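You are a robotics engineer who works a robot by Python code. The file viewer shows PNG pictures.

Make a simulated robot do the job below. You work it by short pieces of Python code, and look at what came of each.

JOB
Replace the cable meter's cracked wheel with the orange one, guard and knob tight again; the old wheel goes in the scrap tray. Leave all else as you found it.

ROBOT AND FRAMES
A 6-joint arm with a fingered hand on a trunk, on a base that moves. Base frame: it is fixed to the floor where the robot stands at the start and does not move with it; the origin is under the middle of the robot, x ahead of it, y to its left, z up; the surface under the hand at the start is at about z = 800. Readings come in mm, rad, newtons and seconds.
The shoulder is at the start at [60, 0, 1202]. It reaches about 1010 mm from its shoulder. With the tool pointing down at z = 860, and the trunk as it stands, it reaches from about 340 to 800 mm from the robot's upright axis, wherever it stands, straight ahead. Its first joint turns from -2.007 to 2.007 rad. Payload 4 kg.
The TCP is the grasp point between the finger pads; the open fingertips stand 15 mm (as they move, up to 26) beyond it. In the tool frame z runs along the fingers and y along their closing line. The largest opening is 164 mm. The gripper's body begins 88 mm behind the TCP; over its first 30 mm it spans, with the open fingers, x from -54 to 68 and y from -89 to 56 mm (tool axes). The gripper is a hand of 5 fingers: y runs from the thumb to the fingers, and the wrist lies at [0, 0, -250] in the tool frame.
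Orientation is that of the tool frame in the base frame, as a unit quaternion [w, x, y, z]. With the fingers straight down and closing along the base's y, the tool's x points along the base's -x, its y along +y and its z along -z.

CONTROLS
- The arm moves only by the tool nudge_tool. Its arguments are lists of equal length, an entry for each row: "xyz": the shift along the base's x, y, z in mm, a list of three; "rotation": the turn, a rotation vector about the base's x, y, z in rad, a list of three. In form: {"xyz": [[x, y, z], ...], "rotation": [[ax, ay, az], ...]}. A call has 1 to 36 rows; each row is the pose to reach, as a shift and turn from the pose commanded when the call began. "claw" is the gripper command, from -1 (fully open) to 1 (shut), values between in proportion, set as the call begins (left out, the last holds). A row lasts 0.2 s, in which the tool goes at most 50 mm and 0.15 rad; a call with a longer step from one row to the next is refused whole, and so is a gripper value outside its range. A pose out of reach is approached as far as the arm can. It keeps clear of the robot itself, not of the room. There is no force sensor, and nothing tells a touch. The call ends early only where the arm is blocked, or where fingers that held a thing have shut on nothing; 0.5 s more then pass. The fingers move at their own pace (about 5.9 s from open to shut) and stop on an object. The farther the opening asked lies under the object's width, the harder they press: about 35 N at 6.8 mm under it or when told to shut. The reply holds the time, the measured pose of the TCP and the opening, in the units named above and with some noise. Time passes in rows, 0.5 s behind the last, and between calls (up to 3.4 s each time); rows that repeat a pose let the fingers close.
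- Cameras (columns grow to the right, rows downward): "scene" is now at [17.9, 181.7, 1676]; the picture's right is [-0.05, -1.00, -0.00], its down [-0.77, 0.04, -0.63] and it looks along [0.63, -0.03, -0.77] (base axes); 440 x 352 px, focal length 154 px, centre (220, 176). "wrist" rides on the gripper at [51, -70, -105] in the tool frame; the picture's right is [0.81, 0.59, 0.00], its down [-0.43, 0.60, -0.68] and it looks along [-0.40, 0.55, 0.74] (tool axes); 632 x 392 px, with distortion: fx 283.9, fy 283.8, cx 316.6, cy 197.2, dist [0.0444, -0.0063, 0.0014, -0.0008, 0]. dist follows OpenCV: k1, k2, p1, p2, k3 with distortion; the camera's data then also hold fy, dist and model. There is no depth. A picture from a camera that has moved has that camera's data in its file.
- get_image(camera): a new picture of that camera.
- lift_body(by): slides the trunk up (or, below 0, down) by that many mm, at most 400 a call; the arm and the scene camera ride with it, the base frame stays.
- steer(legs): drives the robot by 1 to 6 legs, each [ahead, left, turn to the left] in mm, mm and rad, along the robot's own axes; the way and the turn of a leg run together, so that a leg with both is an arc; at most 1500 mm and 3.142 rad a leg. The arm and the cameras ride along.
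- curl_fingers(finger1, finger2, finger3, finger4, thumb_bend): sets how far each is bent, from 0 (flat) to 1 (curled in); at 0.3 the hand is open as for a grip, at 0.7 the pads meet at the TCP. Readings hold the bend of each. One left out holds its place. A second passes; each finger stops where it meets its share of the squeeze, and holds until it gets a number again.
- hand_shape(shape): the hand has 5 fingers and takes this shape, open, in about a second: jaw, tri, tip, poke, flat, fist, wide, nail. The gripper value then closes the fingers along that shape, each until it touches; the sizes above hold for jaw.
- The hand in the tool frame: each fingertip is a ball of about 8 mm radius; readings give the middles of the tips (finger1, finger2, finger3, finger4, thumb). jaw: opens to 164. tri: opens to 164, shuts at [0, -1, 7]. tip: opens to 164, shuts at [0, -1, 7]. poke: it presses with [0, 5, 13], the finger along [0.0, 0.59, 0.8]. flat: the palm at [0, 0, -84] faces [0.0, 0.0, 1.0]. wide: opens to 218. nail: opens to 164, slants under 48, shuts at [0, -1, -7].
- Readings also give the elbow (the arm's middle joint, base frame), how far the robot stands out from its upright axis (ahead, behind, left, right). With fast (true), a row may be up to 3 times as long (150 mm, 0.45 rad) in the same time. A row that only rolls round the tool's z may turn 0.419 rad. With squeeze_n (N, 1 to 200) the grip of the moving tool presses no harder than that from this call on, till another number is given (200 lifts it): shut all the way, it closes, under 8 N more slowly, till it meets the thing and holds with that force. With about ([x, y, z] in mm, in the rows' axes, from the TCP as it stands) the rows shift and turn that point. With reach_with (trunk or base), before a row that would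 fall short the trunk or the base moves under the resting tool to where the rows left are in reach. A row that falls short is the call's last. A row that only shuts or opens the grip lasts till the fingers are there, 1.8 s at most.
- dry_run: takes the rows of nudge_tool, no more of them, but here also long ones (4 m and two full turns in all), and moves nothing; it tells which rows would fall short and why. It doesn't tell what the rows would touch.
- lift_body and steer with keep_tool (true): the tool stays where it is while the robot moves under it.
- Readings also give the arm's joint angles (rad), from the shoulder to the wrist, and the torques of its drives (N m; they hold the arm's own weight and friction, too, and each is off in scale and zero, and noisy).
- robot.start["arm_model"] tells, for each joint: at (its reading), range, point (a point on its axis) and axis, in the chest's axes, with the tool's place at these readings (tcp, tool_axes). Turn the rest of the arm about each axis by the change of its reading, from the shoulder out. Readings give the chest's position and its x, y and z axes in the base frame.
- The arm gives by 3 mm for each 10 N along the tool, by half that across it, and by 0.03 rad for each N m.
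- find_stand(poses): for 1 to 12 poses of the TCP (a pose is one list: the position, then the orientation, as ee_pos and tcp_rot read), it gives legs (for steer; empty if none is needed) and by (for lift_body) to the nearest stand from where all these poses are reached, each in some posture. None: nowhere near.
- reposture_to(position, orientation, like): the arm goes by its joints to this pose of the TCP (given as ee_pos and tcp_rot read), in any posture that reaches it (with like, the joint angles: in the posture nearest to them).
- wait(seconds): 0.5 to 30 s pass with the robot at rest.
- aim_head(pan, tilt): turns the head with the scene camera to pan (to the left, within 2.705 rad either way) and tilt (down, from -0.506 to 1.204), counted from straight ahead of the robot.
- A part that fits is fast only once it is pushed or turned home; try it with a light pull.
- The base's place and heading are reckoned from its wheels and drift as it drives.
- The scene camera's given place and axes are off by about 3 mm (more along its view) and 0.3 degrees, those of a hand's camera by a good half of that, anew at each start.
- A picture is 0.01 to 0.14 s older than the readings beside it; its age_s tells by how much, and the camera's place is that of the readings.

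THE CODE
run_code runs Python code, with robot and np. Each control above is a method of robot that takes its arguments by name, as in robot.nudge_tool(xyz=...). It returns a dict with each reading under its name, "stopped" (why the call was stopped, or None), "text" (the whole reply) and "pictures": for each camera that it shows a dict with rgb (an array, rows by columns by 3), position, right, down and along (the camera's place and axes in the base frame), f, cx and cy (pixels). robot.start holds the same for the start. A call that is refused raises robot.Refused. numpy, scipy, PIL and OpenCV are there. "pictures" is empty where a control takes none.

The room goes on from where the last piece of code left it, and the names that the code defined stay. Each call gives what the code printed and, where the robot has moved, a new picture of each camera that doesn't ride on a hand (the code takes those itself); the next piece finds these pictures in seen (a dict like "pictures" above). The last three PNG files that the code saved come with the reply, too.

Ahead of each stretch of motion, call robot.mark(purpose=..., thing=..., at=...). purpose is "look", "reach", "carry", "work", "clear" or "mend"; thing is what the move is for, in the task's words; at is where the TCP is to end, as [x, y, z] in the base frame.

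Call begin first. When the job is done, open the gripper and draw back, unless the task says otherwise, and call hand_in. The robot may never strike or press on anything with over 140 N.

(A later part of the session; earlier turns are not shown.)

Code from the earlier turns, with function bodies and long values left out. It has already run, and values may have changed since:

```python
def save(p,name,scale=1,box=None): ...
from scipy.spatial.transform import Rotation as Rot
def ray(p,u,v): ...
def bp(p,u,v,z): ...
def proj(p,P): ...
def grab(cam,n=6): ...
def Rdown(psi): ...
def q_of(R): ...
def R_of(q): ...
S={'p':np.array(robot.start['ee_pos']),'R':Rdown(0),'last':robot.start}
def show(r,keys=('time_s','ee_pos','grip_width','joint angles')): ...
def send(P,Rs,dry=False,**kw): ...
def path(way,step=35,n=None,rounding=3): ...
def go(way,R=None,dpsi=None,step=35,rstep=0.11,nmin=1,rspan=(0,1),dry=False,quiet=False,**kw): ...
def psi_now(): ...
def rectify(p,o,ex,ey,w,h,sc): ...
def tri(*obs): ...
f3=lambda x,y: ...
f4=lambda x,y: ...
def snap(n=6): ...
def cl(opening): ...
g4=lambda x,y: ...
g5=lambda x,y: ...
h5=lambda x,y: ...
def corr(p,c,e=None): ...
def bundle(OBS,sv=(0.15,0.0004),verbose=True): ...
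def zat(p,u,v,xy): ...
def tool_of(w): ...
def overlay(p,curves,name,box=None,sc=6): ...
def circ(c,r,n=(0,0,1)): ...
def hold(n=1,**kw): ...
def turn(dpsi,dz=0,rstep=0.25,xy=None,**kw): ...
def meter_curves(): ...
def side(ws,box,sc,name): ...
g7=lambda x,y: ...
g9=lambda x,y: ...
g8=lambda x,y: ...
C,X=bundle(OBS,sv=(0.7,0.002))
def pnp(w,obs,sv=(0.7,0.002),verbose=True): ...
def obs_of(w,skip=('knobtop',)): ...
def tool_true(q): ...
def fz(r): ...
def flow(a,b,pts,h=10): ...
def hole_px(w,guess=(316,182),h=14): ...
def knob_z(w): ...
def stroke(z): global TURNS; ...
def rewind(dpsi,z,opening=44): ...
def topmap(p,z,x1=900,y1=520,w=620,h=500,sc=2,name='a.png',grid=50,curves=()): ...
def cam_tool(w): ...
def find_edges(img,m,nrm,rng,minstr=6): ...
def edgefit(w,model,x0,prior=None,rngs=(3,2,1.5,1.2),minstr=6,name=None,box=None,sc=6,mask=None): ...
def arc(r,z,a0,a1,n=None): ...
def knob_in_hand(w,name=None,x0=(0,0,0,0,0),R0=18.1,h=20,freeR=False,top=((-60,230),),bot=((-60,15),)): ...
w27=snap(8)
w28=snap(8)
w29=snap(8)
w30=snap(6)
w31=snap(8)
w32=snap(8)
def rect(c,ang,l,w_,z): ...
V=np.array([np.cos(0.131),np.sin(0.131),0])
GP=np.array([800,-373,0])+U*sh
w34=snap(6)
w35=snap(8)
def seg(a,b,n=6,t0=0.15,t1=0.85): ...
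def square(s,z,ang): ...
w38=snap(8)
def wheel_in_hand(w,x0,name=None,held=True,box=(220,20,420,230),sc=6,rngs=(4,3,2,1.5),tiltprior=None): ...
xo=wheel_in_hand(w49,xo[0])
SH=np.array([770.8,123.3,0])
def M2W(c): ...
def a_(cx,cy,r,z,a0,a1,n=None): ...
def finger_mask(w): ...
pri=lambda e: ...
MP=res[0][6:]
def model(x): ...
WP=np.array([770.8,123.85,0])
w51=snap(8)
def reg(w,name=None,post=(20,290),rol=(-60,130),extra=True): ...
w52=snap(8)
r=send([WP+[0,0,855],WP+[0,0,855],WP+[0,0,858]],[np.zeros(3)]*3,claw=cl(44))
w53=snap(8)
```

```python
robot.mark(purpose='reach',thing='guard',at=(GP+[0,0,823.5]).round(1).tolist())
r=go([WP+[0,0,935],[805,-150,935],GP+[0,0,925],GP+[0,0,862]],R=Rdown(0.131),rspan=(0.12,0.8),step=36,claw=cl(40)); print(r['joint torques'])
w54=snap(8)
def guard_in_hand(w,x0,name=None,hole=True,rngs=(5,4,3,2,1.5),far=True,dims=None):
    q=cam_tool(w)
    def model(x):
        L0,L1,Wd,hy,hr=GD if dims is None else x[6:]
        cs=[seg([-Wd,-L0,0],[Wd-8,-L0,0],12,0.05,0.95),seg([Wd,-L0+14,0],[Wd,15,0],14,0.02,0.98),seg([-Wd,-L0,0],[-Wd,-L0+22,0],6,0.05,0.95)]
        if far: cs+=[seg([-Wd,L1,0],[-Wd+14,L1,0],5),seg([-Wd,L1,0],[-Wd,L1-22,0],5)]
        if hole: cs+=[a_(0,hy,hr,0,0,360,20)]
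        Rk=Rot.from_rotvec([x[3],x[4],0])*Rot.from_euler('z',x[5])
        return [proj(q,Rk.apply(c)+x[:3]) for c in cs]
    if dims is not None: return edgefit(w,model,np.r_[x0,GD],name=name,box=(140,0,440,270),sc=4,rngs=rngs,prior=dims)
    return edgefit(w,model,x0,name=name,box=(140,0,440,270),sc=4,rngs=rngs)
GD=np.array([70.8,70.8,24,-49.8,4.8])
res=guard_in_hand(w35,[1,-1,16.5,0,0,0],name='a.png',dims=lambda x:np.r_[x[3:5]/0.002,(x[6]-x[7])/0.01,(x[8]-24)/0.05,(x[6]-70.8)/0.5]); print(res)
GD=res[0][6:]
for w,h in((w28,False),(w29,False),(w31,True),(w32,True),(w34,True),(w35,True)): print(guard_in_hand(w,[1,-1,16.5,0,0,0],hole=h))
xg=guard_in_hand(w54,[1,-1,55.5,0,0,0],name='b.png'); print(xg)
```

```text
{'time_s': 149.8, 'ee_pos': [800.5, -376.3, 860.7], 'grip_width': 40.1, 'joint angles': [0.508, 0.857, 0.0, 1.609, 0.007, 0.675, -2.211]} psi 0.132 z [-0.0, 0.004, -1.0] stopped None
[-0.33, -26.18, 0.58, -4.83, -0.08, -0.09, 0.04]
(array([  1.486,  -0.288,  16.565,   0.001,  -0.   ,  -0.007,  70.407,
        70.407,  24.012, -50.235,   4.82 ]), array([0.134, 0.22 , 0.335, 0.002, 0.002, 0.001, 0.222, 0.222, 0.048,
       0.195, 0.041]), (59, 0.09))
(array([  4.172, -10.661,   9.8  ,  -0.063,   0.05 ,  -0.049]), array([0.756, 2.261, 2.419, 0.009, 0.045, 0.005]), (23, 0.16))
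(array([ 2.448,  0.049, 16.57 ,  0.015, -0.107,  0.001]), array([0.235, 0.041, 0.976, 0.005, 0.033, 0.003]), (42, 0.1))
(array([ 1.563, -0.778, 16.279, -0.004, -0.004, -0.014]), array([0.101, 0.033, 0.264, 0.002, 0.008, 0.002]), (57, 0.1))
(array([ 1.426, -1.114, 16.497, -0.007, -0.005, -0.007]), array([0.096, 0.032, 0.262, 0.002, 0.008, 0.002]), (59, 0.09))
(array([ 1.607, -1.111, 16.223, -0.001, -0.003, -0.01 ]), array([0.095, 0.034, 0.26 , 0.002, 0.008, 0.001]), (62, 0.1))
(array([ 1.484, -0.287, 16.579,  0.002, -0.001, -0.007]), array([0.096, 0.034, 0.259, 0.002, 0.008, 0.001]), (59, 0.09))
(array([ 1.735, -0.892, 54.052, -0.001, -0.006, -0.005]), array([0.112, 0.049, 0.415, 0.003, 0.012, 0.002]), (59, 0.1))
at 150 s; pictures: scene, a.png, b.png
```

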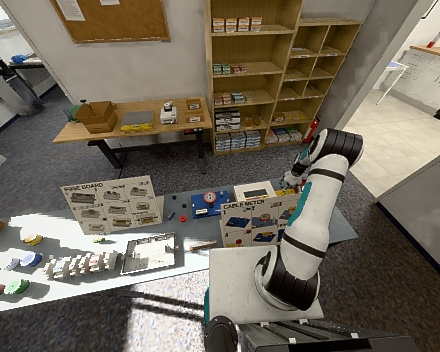

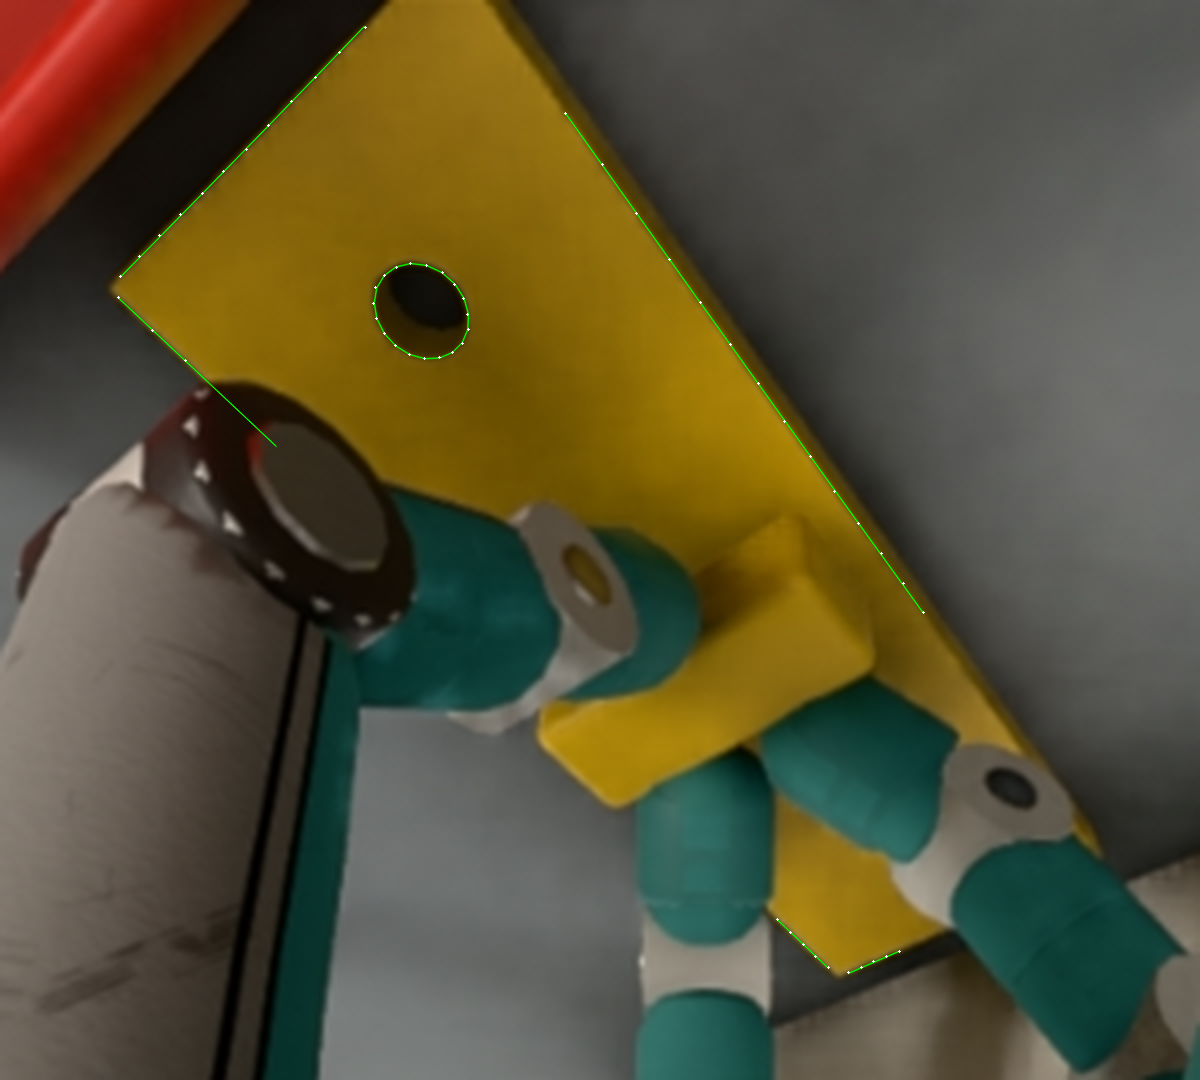

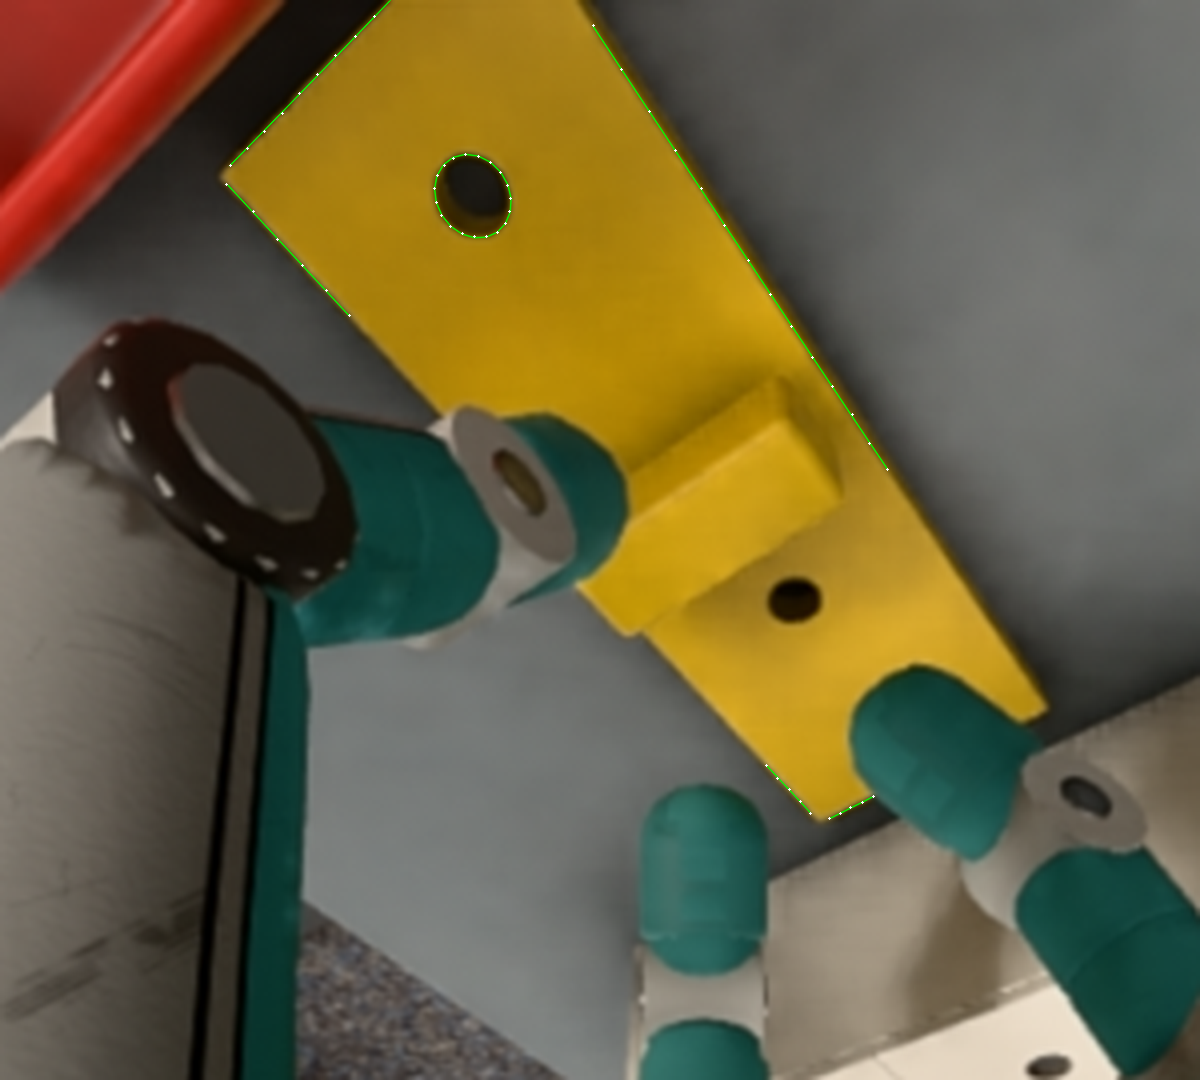

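```python
r=go([GP+[-0.3,0,823.3]],step=8,claw=cl(30)); print(r['joint torques'])
r=hold(1,claw=1,squeeze_n=22); show(r); print(r['joint torques'],r['fingertips'])
assert 11<r['grip_width']<19
robot.mark(purpose='carry',thing='guard',at=[774.7,98.3,883])
r=go([GP+[-0.3,0,885]],step=12); print(r['joint torques'])
w55=snap(6); xg=guard_in_hand(w55,[1.3,-1,16.5,0,0,-0.008]); print(xg)
assert xg[2][0]>45 and abs(xg[0][3])<0.08
r=go([GP+[0,0,932],[805,-150,935],[774.7,98.3,932],[774.7,98.3,911]],step=34); print(r['joint torques'])
w56=snap(8); xg=guard_in_hand(w56,xg[0]); print(xg)
save(w56,'a.png',2)
print(np.round(flow(w31,w56,[(163,8),(422,83),(448,5),(436,226),(244,77),(168,72),(351,243)]),1).tolist())
```

```text
{'time_s': 151.1, 'ee_pos': [800.1, -376.6, 824.2], 'grip_width': 29.3, 'joint angles': [0.51, 0.934, 0.0, 1.583, 0.009, 0.623, -2.215]} psi 0.132 z [0.002, 0.004, -1.0] stopped None
[0.69, -25.39, 0.72, -4.18, -0.1, 0.0, -0.07]
{'time_s': 152.6, 'ee_pos': [798.9, -377.2, 822.2], 'grip_width': 14.4, 'joint angles': [0.51, 0.934, 0.0, 1.585, 0.007, 0.621, -2.213]} psi 0.132 z [-0.0, 0.004, -1.0] stopped None
[0.09, -25.98, 0.63, -4.38, -0.13, 0.11, 0.01] [[103.5, -33.9, -2.7], [8.1, 11.7, 6.1], [-6.2, 12.2, 5.9], [-102.5, -32.3, -1.6], [0.0, -13.8, 6.3]]
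{'time_s': 154.2, 'ee_pos': [800.3, -376.9, 884.7], 'grip_width': 14.1, 'joint angles': [0.51, 0.808, 0.0, 1.623, 0.007, 0.709, -2.213]} psi 0.132 z [-0.0, 0.004, -1.0] stopped None
[-0.38, -25.57, 0.66, -5.74, -0.11, 0.14, 0.0]
(array([ 0.603, -1.265, 16.491, -0.008, -0.008, -0.003]), array([0.103, 0.031, 0.26 , 0.002, 0.008, 0.002]), (58, 0.1))
{'time_s': 157.9, 'ee_pos': [776.4, 99.1, 912.8], 'grip_width': 14.3, 'joint angles': [-0.382, 0.639, 0.0, 1.852, 0.003, 0.648, -1.319]} psi 0.132 z [-0.0, 0.002, -1.0] stopped None
[0.66, -23.74, 0.49, -5.15, 0.03, -0.07, -0.05]
(array([ 0.606, -1.941, 16.408, -0.02 , -0.007,  0.004]), array([0.1  , 0.033, 0.258, 0.002, 0.008, 0.002]), (57, 0.08))
[[2.4, 0.3], [2.5, 0.2], [2.7, 0.1], [1.0, 0.3], [-1.6, -3.0], [-1.8, -4.4], [-3.2, 0.9]]
at 158 s; pictures: scene, a.png
```

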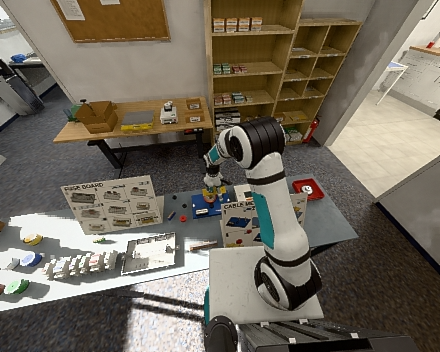

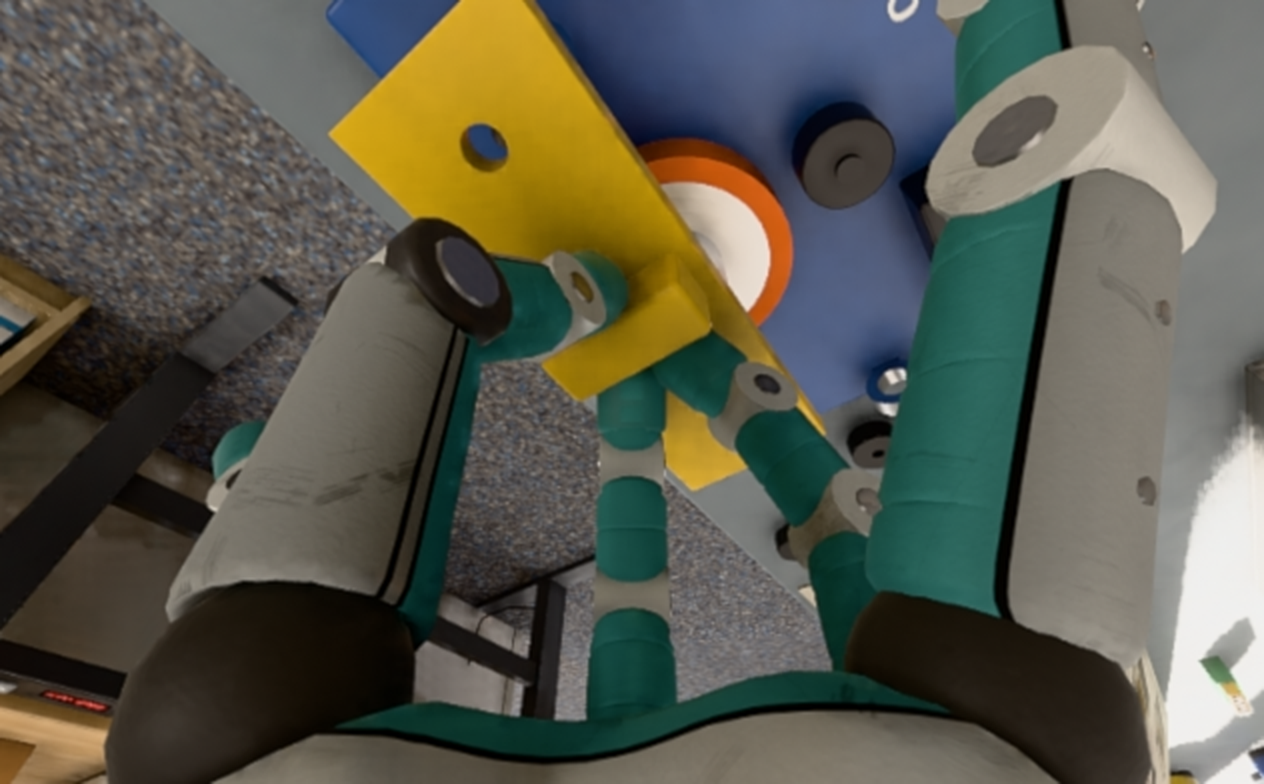

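```python
def regG(w,stud=False,PE=None,name=None):
    def model(x):
        q=corr(w,C,x[:6]); sx,sy,pr,rx,rr,rz,pb,pl,sz,ry=MP
        pb2,pr2=x[6:8] if PE is None else PE
        cs=[a_(rx,ry,rr,rz,-40,130),arc(32,838.3,150,215),arc(40,837.9,140,215),seg([pb2,-117,815.5],[pb2,-90,815.5],8),seg([pb2-2,pr2,815.5],[pb2-9,pr2,815.5],5)]
        if stud: cs+=[a_(sx,sy,3.6,sz,-50,110)]
        return [proj(q,M2W(c)) for c in cs]
    x0=np.r_[np.zeros(6),44.5,-121] if PE is None else np.zeros(6)
    res=edgefit(w,model,x0,prior=pri,name=name,box=(130,0,480,220),sc=4,rngs=(4,3,2,1.5)); print(res[0],res[2])
    return corr(w,C,res[0][:6]),res[0]
STUD=M2W(np.array([MP[0],MP[1],0])); print(STUD)
for w in (w27,w28,w29,w30): q,x=regG(w,True,name='a.png'); print(tool_true(q)[0],w['cmd'][0])
def holes(q,x):
    pt,Rt=tool_true(q); Rk=Rot.from_rotvec([x[3],x[4],0])*Rot.from_euler('z',x[5])
    a=pt+Rt.apply(x[:3]+Rk.apply([0,GD[3],6]))-STUD; b=pt+Rt.apply(x[:3]+Rk.apply([0,GD[3]-MP[1],6]))-SH
    print('tool',pt,'stud hole',a,'shaft hole',b); return a,b
q,_=regG(w31,PE=x[6:8]); holes(q,guard_in_hand(w31,[1.5,-0.8,16.3,0,0,-0.01])[0])
PE=x[6:8]
q,_=regG(w56,PE=PE,name='b.png'); ha,hb=holes(q,xg[0])
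```

```text
[780.497  48.501   0.   ]
[   0.663    1.491   -0.285   -0.001   -0.001    0.001   45.586 -119.644] (68, 0.11)
[775.345  97.178 907.258] [774.7  97.8 908. ]
[   0.202    1.555    0.366   -0.      -0.       0.001   45.525 -120.89 ] (69, 0.11)
[775.721  97.26  883.375] [774.7  97.8 883. ]
[   0.095    0.557    0.251   -0.002   -0.       0.002   45.404 -120.651] (69, 0.11)
[775.613  98.6   883.298] [774.7  97.8 883. ]
[   0.029    0.594    0.421    0.      -0.       0.      45.579 -120.569] (69, 0.18)
[775.005  98.188 886.567] [774.7  98.3 888. ]
[-0.363 -0.086  0.367  0.     0.001 -0.001] (46, 0.19)
tool [775.241  98.493 913.119] stud hole [  0.678  -0.633 890.587] shaft hole [ -0.546  -0.803 890.937]
[-0.028  0.064  0.707  0.    -0.001  0.001] (46, 0.12)
tool [776.684  97.471 913.009] stud hole [  2.357  -2.643 889.434] shaft hole [  2.364  -2.663 891.178]
at 158 s; pictures: a.png, b.png
```

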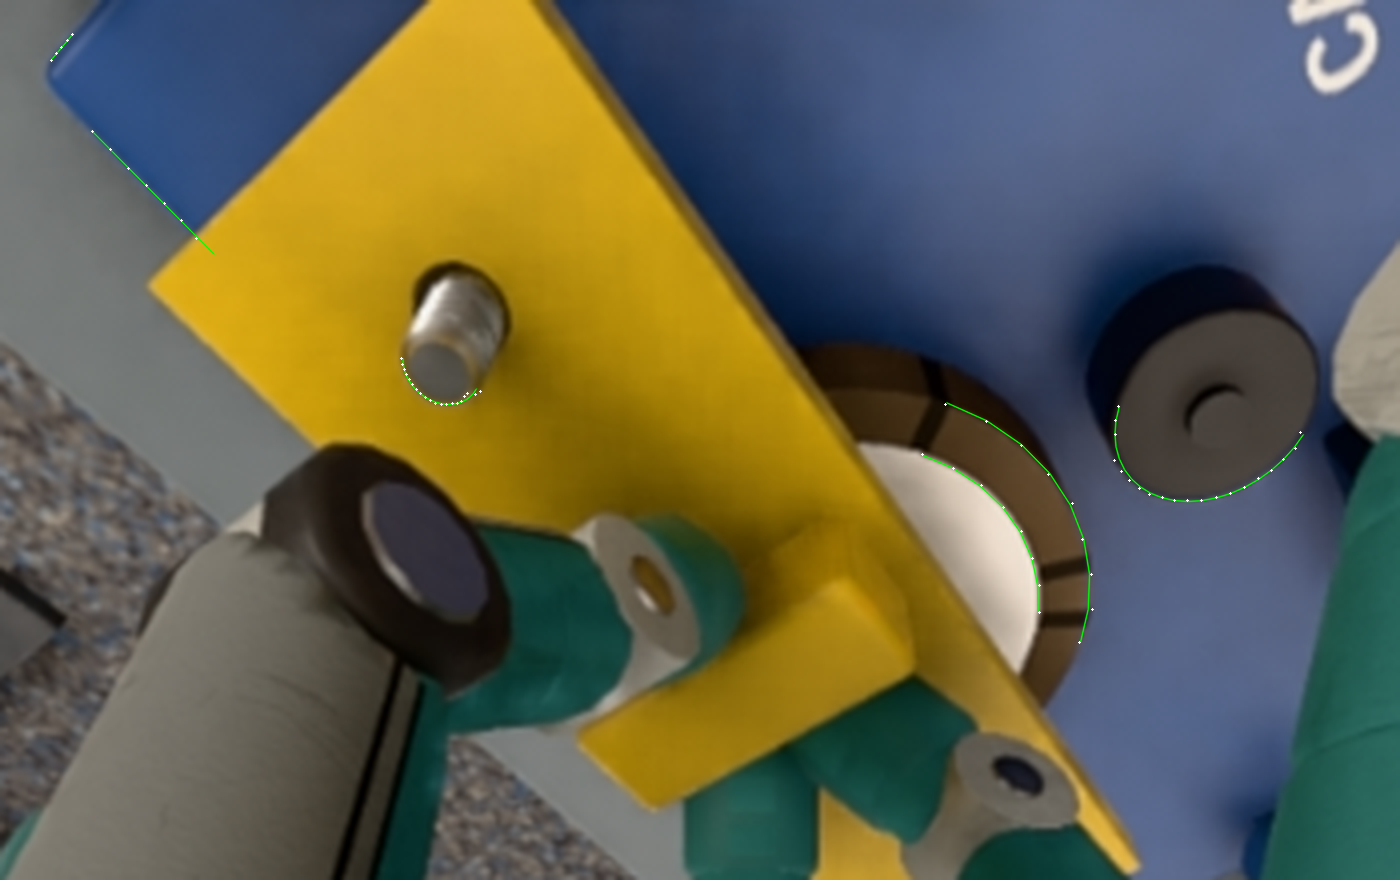

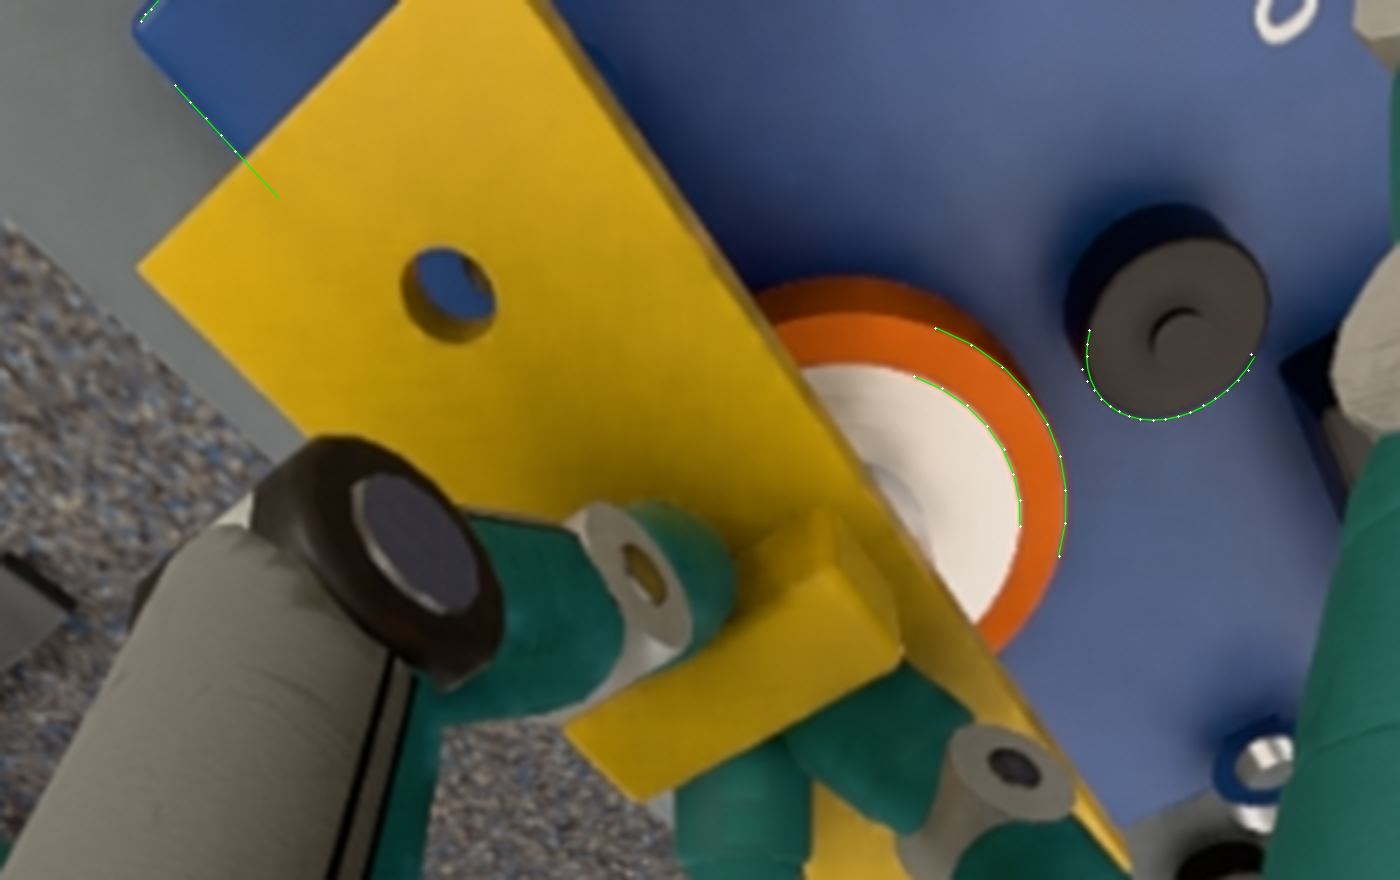

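```python
RG=Rot.from_rotvec(-0.02*V)*S['R']; GQ=np.array([772.6,101.0,0])
r=go([GQ+[0,0,905.5]],R=RG,step=2.5); print(r['joint torques'])
w57=snap(8); xg=guard_in_hand(w57,xg[0]); print(xg[0]); q,_=regG(w57,PE=PE); ha,hb=holes(q,xg[0])
save(w57,'a.png',10,(200,35,290,110))
```

```text
{'time_s': 159.2, 'ee_pos': [773.8, 102.3, 906.1], 'grip_width': 14.3, 'joint angles': [-0.398, 0.654, 0.0, 1.843, -0.023, 0.651, -1.281]} psi 0.132 z [-0.001, -0.016, -1.0] stopped None
[0.25, -23.81, 0.52, -5.06, -0.05, 0.12, -0.06]
[ 0.651 -2.018 16.434 -0.019 -0.012  0.   ]
[ 0.237  0.439  1.002  0.001 -0.001  0.   ] (46, 0.11)
tool [773.846 101.058 906.945] stud hole [ -0.381   0.447 884.353] shaft hole [ -0.58    0.42  884.642]
at 159 s; pictures: scene, a.png
```

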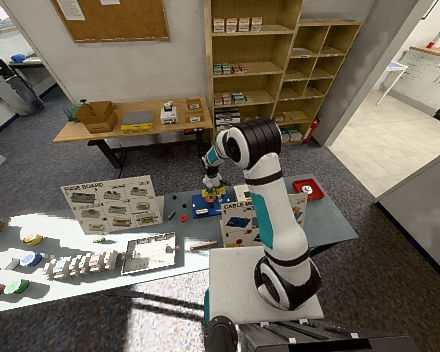

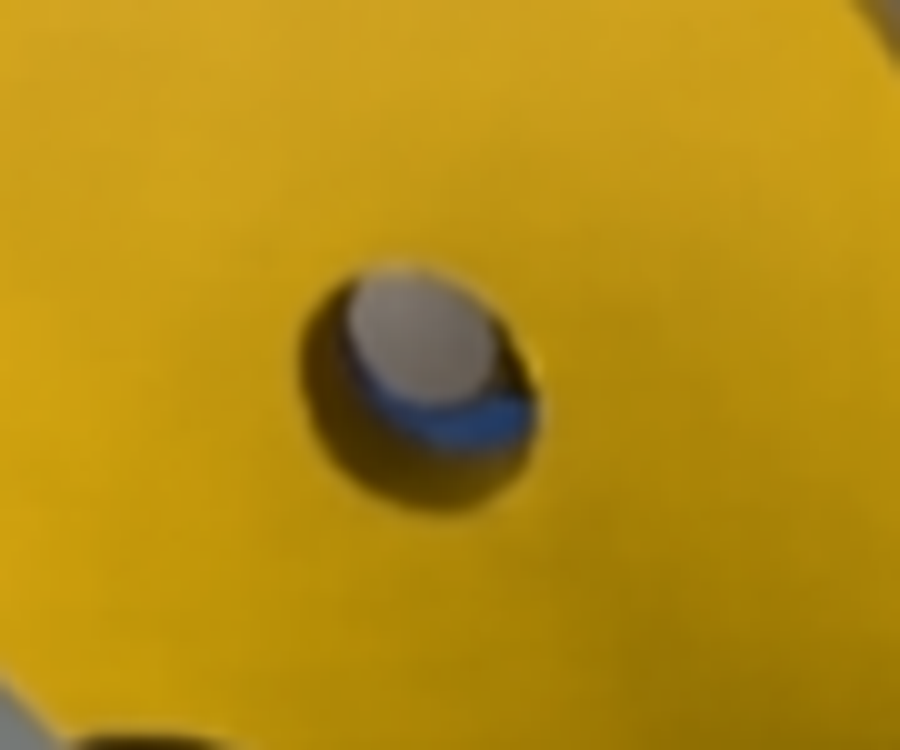

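```python
GQ+=[0.4,-0.4,0]
r=go([GQ+[0,0,904.5],GQ+[0,0,894]],step=2); print(r['joint torques'])
w58=snap(8); xg=guard_in_hand(w58,xg[0],hole=False); print(xg[0]); q,_=regG(w58,True,PE=PE); ha,hb=holes(q,xg[0])
save(w58,'a.png',2)
```

```text
{'time_s': 160.7, 'ee_pos': [772.7, 100.4, 893.9], 'grip_width': 14.3, 'joint angles': [-0.396, 0.679, 0.0, 1.843, -0.024, 0.627, -1.283]} psi 0.132 z [-0.001, -0.016, -1.0] stopped None
[0.27, -23.75, 0.74, -4.94, -0.11, 0.04, -0.04]
[ 0.828 -1.991 15.854 -0.009 -0.005 -0.   ]
[-0.364  0.079 -0.361 -0.003 -0.001 -0.   ] (66, 0.11)
tool [773.448 100.397 894.3  ] stud hole [ -0.968  -0.323 872.936] shaft hole [ -1.249  -0.363 872.264]
at 161 s; pictures: scene, a.png
```

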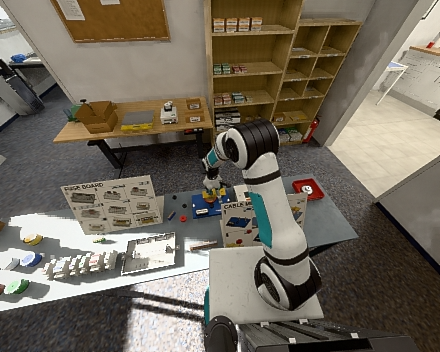

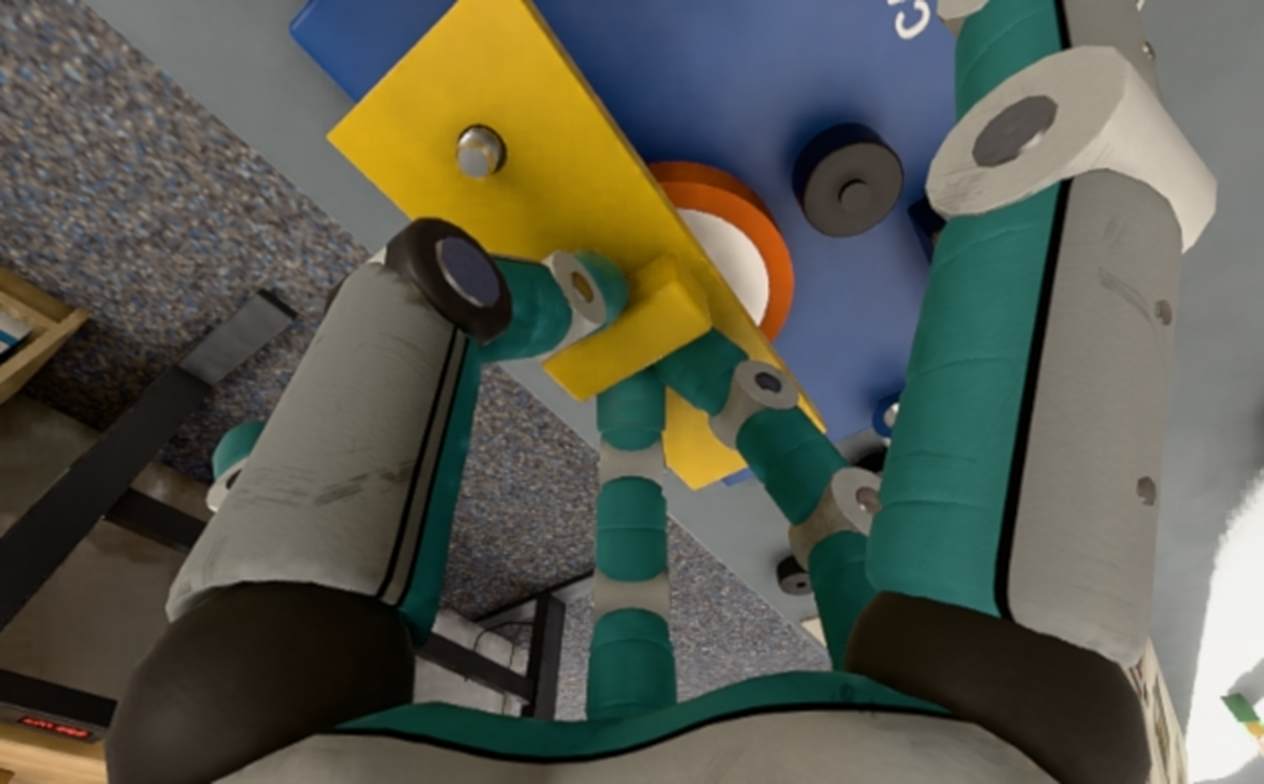

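```python
GQ+=[0.9,0.2,0]
r=go([GQ+[0,0,893],GQ+[0,0,886]],R=Rot.from_rotvec(0.008*V)*S['R'],rspan=(0,0.4),step=2); print(r['joint torques'])
if r['joint torques'][1]<-21.5:
    r=go([GQ+[0,0,881]],step=2); print(r['joint torques'])
w59=snap(8); xg=guard_in_hand(w59,xg[0],hole=False); print(xg[0]); q,_=regG(w59,True,PE=PE); ha,hb=holes(q,xg[0])
save(w59,'a.png',2); side([w29,w59],(150,30,300,130),5,'b.png')
```

```text
{'time_s': 162.0, 'ee_pos': [774.3, 100.9, 886.0], 'grip_width': 14.3, 'joint angles': [-0.398, 0.696, 0.0, 1.836, -0.024, 0.616, -1.281]} psi 0.132 z [-0.003, -0.016, -1.0] stopped None
[0.24, -23.8, 0.58, -5.41, -0.09, -0.03, -0.02]
{'time_s': 162.7, 'ee_pos': [773.3, 100.1, 884.1], 'grip_width': 14.8, 'joint angles': [-0.396, 0.703, 0.0, 1.833, -0.026, 0.611, -1.281]} psi 0.132 z [-0.001, -0.016, -1.0] stopped None
[0.0, -20.81, 0.56, -4.22, -0.14, -0.06, 0.04]
[ 0.877 -2.044 15.749 -0.012  0.005  0.   ]
[-0.33   0.971  0.308 -0.001 -0.002  0.001] (68, 0.19)
tool [774.482 100.937 883.601] stud hole [  0.093   0.206 862.151] shaft hole [ -0.337   0.148 861.762]
at 163 s; pictures: scene, a.png, b.png
```

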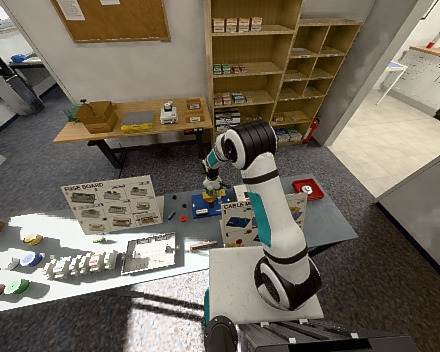

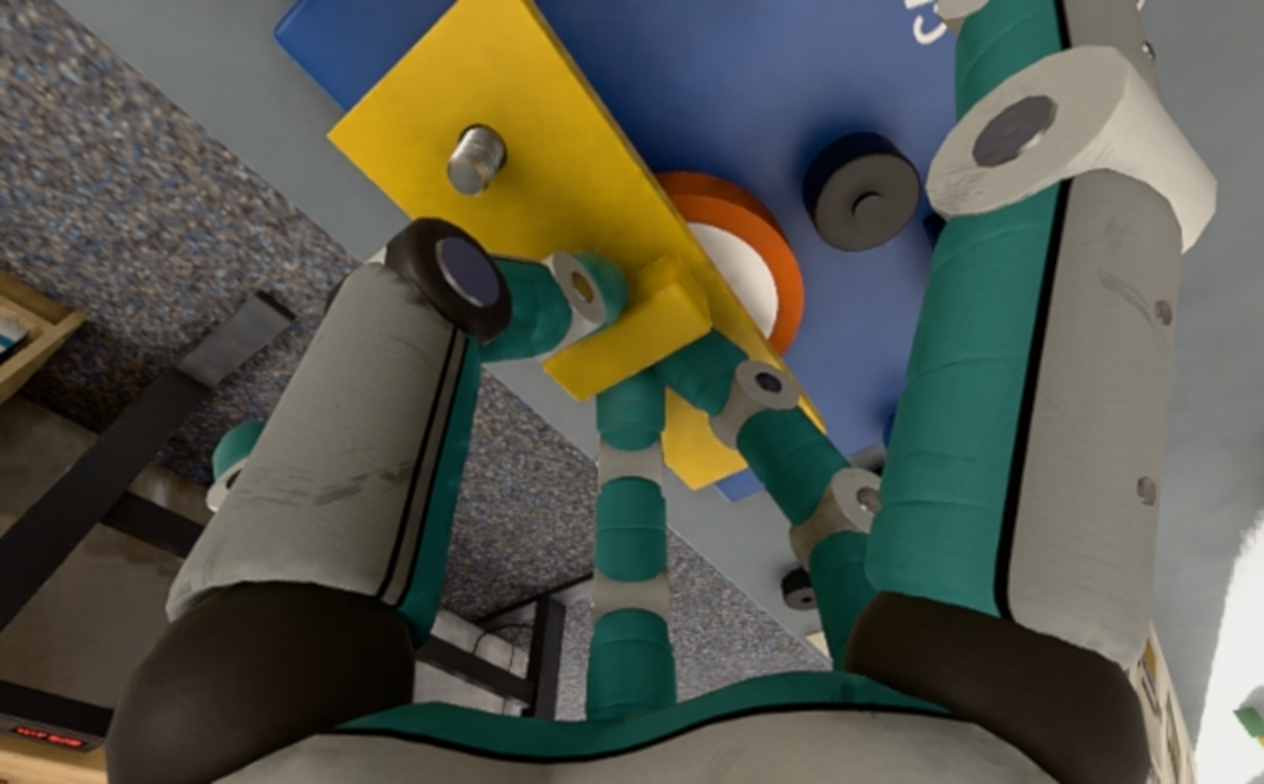

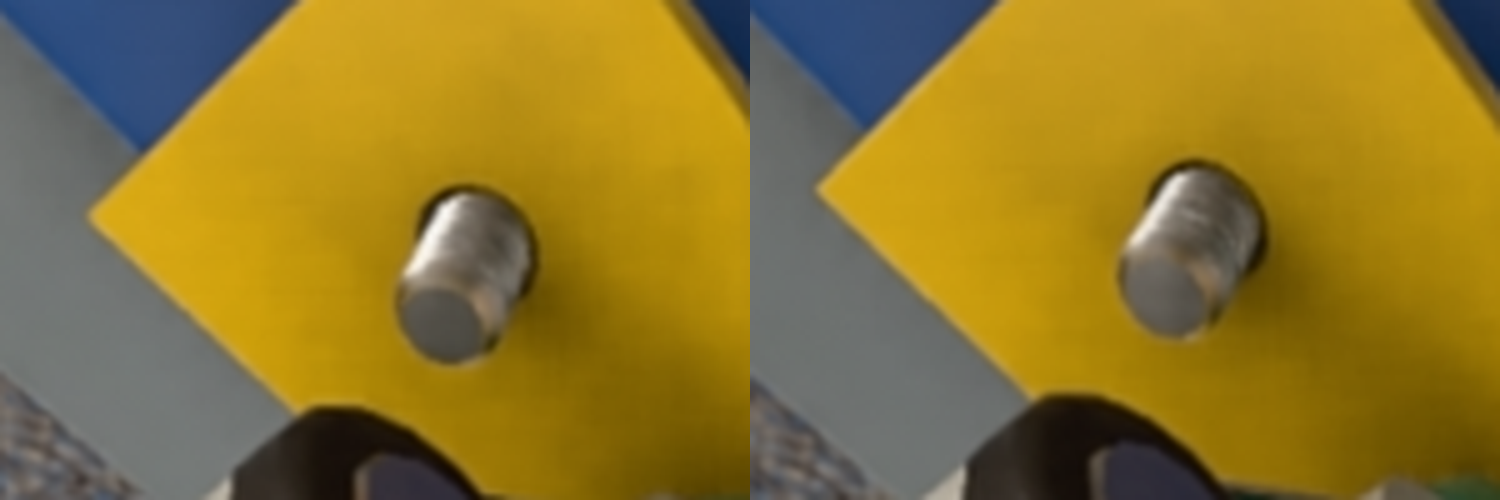

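```python
robot.mark(purpose='clear',thing='guard',at=[774.7,97.8,908])
r=send([GQ+[0,0,882.5],GQ+[0,0,883]],[np.zeros(3)]*2,claw=cl(34)); show(r)
r=go([GQ+[0,0,898],[774.7,97.8,908]],R=Rdown(0.131),step=7,claw=cl(46))
w60=snap(8); side([w27,w60],(170,30,430,250),3,'a.png')
for w in (w27,w60):
    x=guard_in_hand(w,[1.5,0,41,0,0,0],hole=False); print(x[0],x[2]); q,_=regG(w,True,PE=PE); holes(q,x[0])
```

```text
{'time_s': 163.6, 'ee_pos': [773.4, 100.3, 884.5], 'grip_width': 18.8, 'joint angles': [-0.396, 0.702, 0.0, 1.834, -0.024, 0.613, -1.281]} psi 0.132 z [-0.001, -0.016, -1.0] stopped None
{'time_s': 165.1, 'ee_pos': [772.5, 98.4, 908.3], 'grip_width': 44.9, 'joint angles': [-0.384, 0.644, 0.0, 1.854, 0.002, 0.642, -1.316]} psi 0.132 z [-0.002, -0.0, -1.0] stopped None
[ 2.144  1.527 40.103  0.016 -0.099  0.002] (41, 0.1)
[ 0.229  1.827  0.605 -0.005 -0.002 -0.002] (68, 0.18)
tool [775.212  96.979 907.885] stud hole [ -0.352  -0.248 862.784] shaft hole [ -0.339  -0.261 861.309]
[ 0.986  0.298 41.027  0.014 -0.101  0.004] (41, 0.1)
[ 0.749  0.668 -0.126 -0.    -0.003  0.001] (68, 0.13)
tool [774.018  98.136 908.235] stud hole [ -0.302  -0.058 861.996] shaft hole [ -0.417  -0.081 860.859]
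at 165 s; pictures: scene, a.png
```

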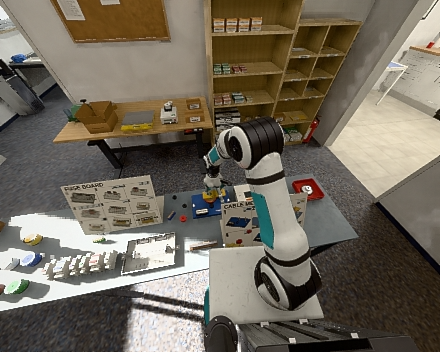

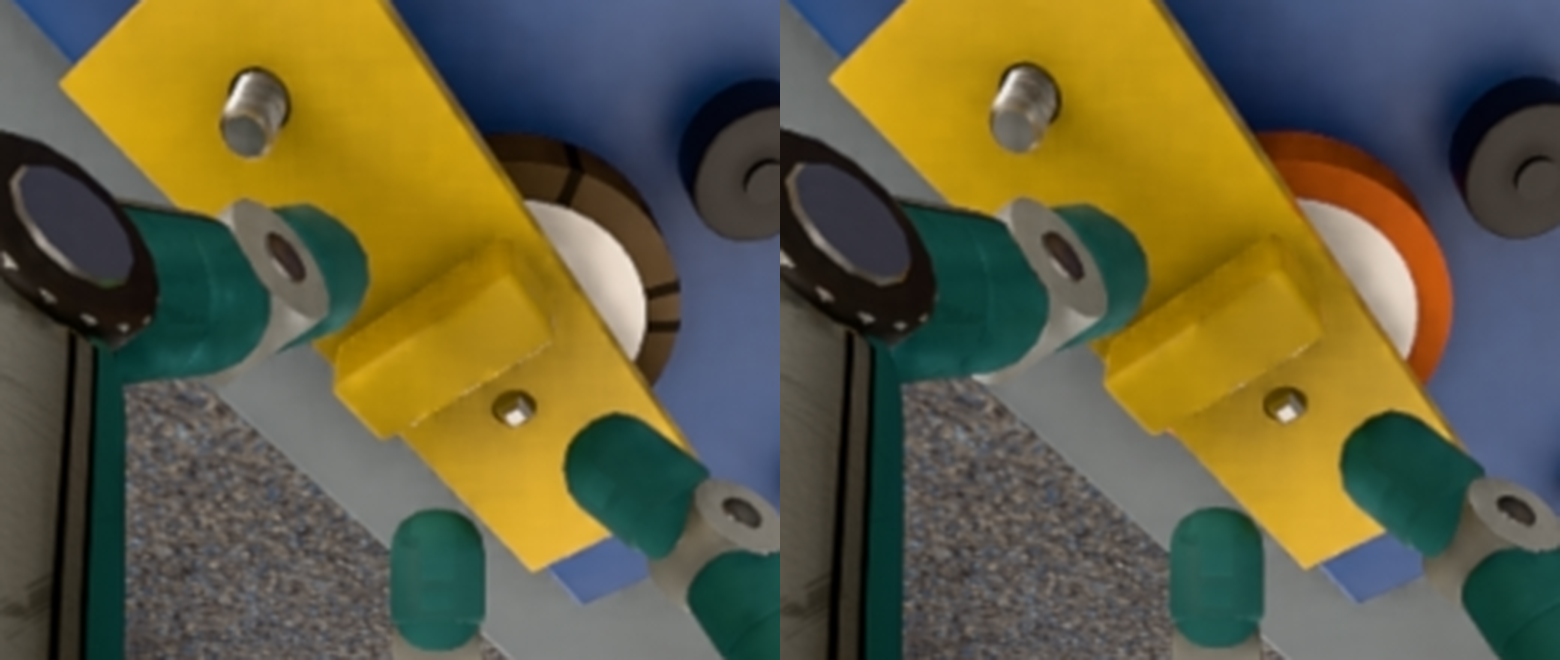

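```python
robot.mark(purpose='reach',thing='knob',at=[644,285,817])
r=go([[765,125,930],[644,285,915],[644,285,845]],R=Rdown(-1.52),rspan=(0,0.8),step=24,rstep=0.112,claw=cl(50)); print(r['joint torques'])
w61=snap(8); 
xk=edgefit(w61,lambda x:[proj(cam_tool(w61),c+x) for c in [arc(18.3,0,-60,170),arc(18.3,16.2,-60,0),arc(4.15,0,0,360,16)]],[1,-0.6,27.5],name='a.png',box=(240,80,400,230),rngs=(4,3,2,1.5)); print(xk)
```

```text
{'time_s': 169.5, 'ee_pos': [642.5, 286.4, 845.9], 'grip_width': 49.2, 'joint angles': [-0.827, 0.782, 0.0, 1.822, 0.007, 0.536, 0.777]} psi -1.521 z [-0.002, 0.004, -1.0] stopped None
[-0.01, -23.43, 0.75, -4.48, -0.06, 0.01, -0.01]
(array([ 0.635, -0.179, 27.916]), array([0.113, 0.204, 0.356]), (51, 0.11))
at 170 s; pictures: scene, a.png
```

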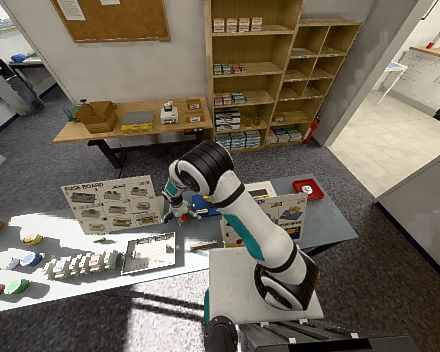

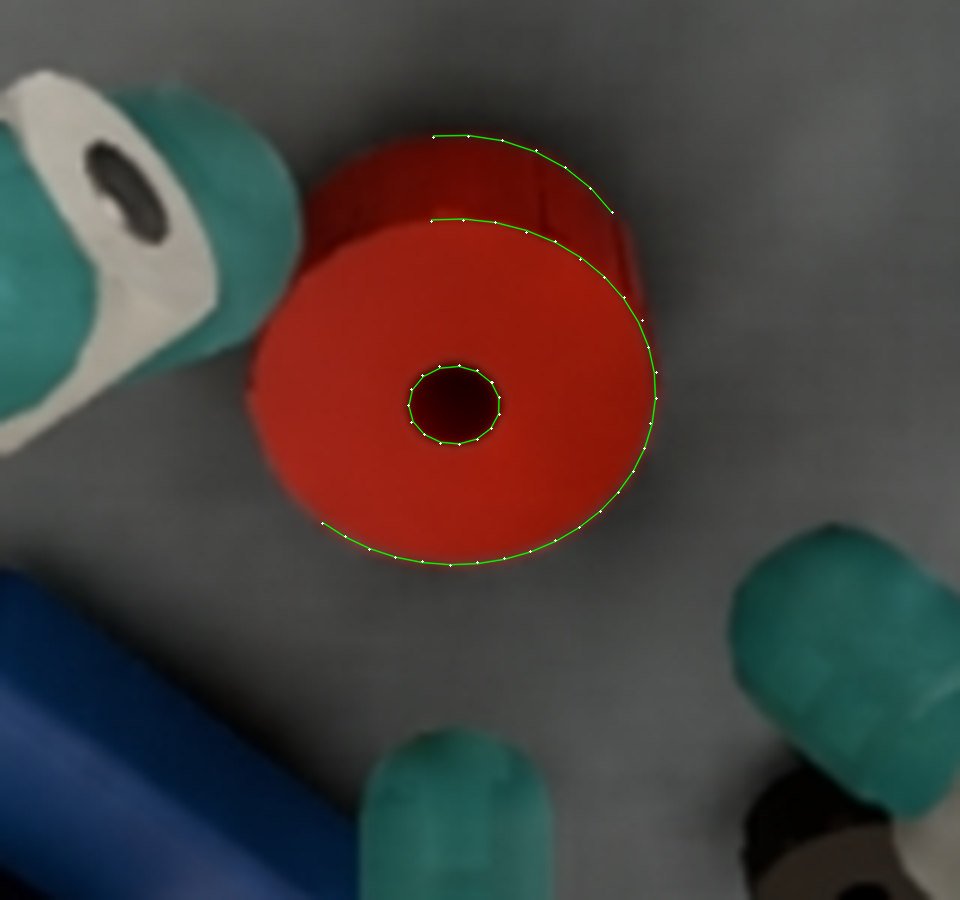

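```python
r=go([[644,285,817]],step=7,claw=cl(45)); print(r['joint torques'])
r=hold(1,claw=1,squeeze_n=25); show(r); print(r['joint torques'],r['fingertips'])
assert 26<r['grip_width']<36
robot.mark(purpose='carry',thing='knob',at=[780.9,48.3,890])
r=go([[644,285,925],[745,170,940],[780.9,48.3,940],[780.9,48.3,922]],dpsi=1.55-psi_now(),rspan=(0.2,0.96),rstep=0.115,dry=False); print(r['joint torques'])
w62=snap(8); xk=knob_in_hand(w62,'b.png',R0=18.3,h=16.2); print(xk)
overlay(corr(w62,C),meter_curves()[:2],'a.png',sc=2)
```

```text
{'time_s': 170.7, 'ee_pos': [643.5, 285.6, 818.3], 'grip_width': 45.1, 'joint angles': [-0.826, 0.846, 0.0, 1.798, 0.007, 0.494, 0.777]} psi -1.521 z [-0.002, 0.004, -1.0] stopped None
[0.04, -24.71, 0.65, -3.51, -0.08, -0.03, -0.02]
{'time_s': 172.2, 'ee_pos': [643.2, 285.4, 817.9], 'grip_width': 29.4, 'joint angles': [-0.826, 0.848, 0.0, 1.798, 0.007, 0.494, 0.777]} psi -1.521 z [-0.002, 0.004, -1.0] stopped None
[0.17, -24.66, 0.57, -3.85, -0.04, 0.06, -0.01] [[103.5, -34.7, -3.6], [13.3, 19.7, 7.2], [-12.7, 17.4, 5.9], [-100.3, -33.0, -1.0], [-0.3, -20.4, 5.8]]
{'time_s': 179.9, 'ee_pos': [780.9, 46.3, 923.1], 'grip_width': 29.7, 'joint angles': [-0.284, 0.595, 0.0, 1.895, 0.003, 0.651, -2.831]} psi 1.548 z [-0.004, -0.001, -1.0] stopped None
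[-0.23, -22.37, 0.64, -4.98, -0.14, -0.03, 0.02]
(array([ 1.305,  1.369, -1.002, -0.001, -0.035]), array([0.107, 0.165, 0.241, 0.01 , 0.007]), (55, 0.14))
at 180 s; pictures: scene, b.png, a.png
```

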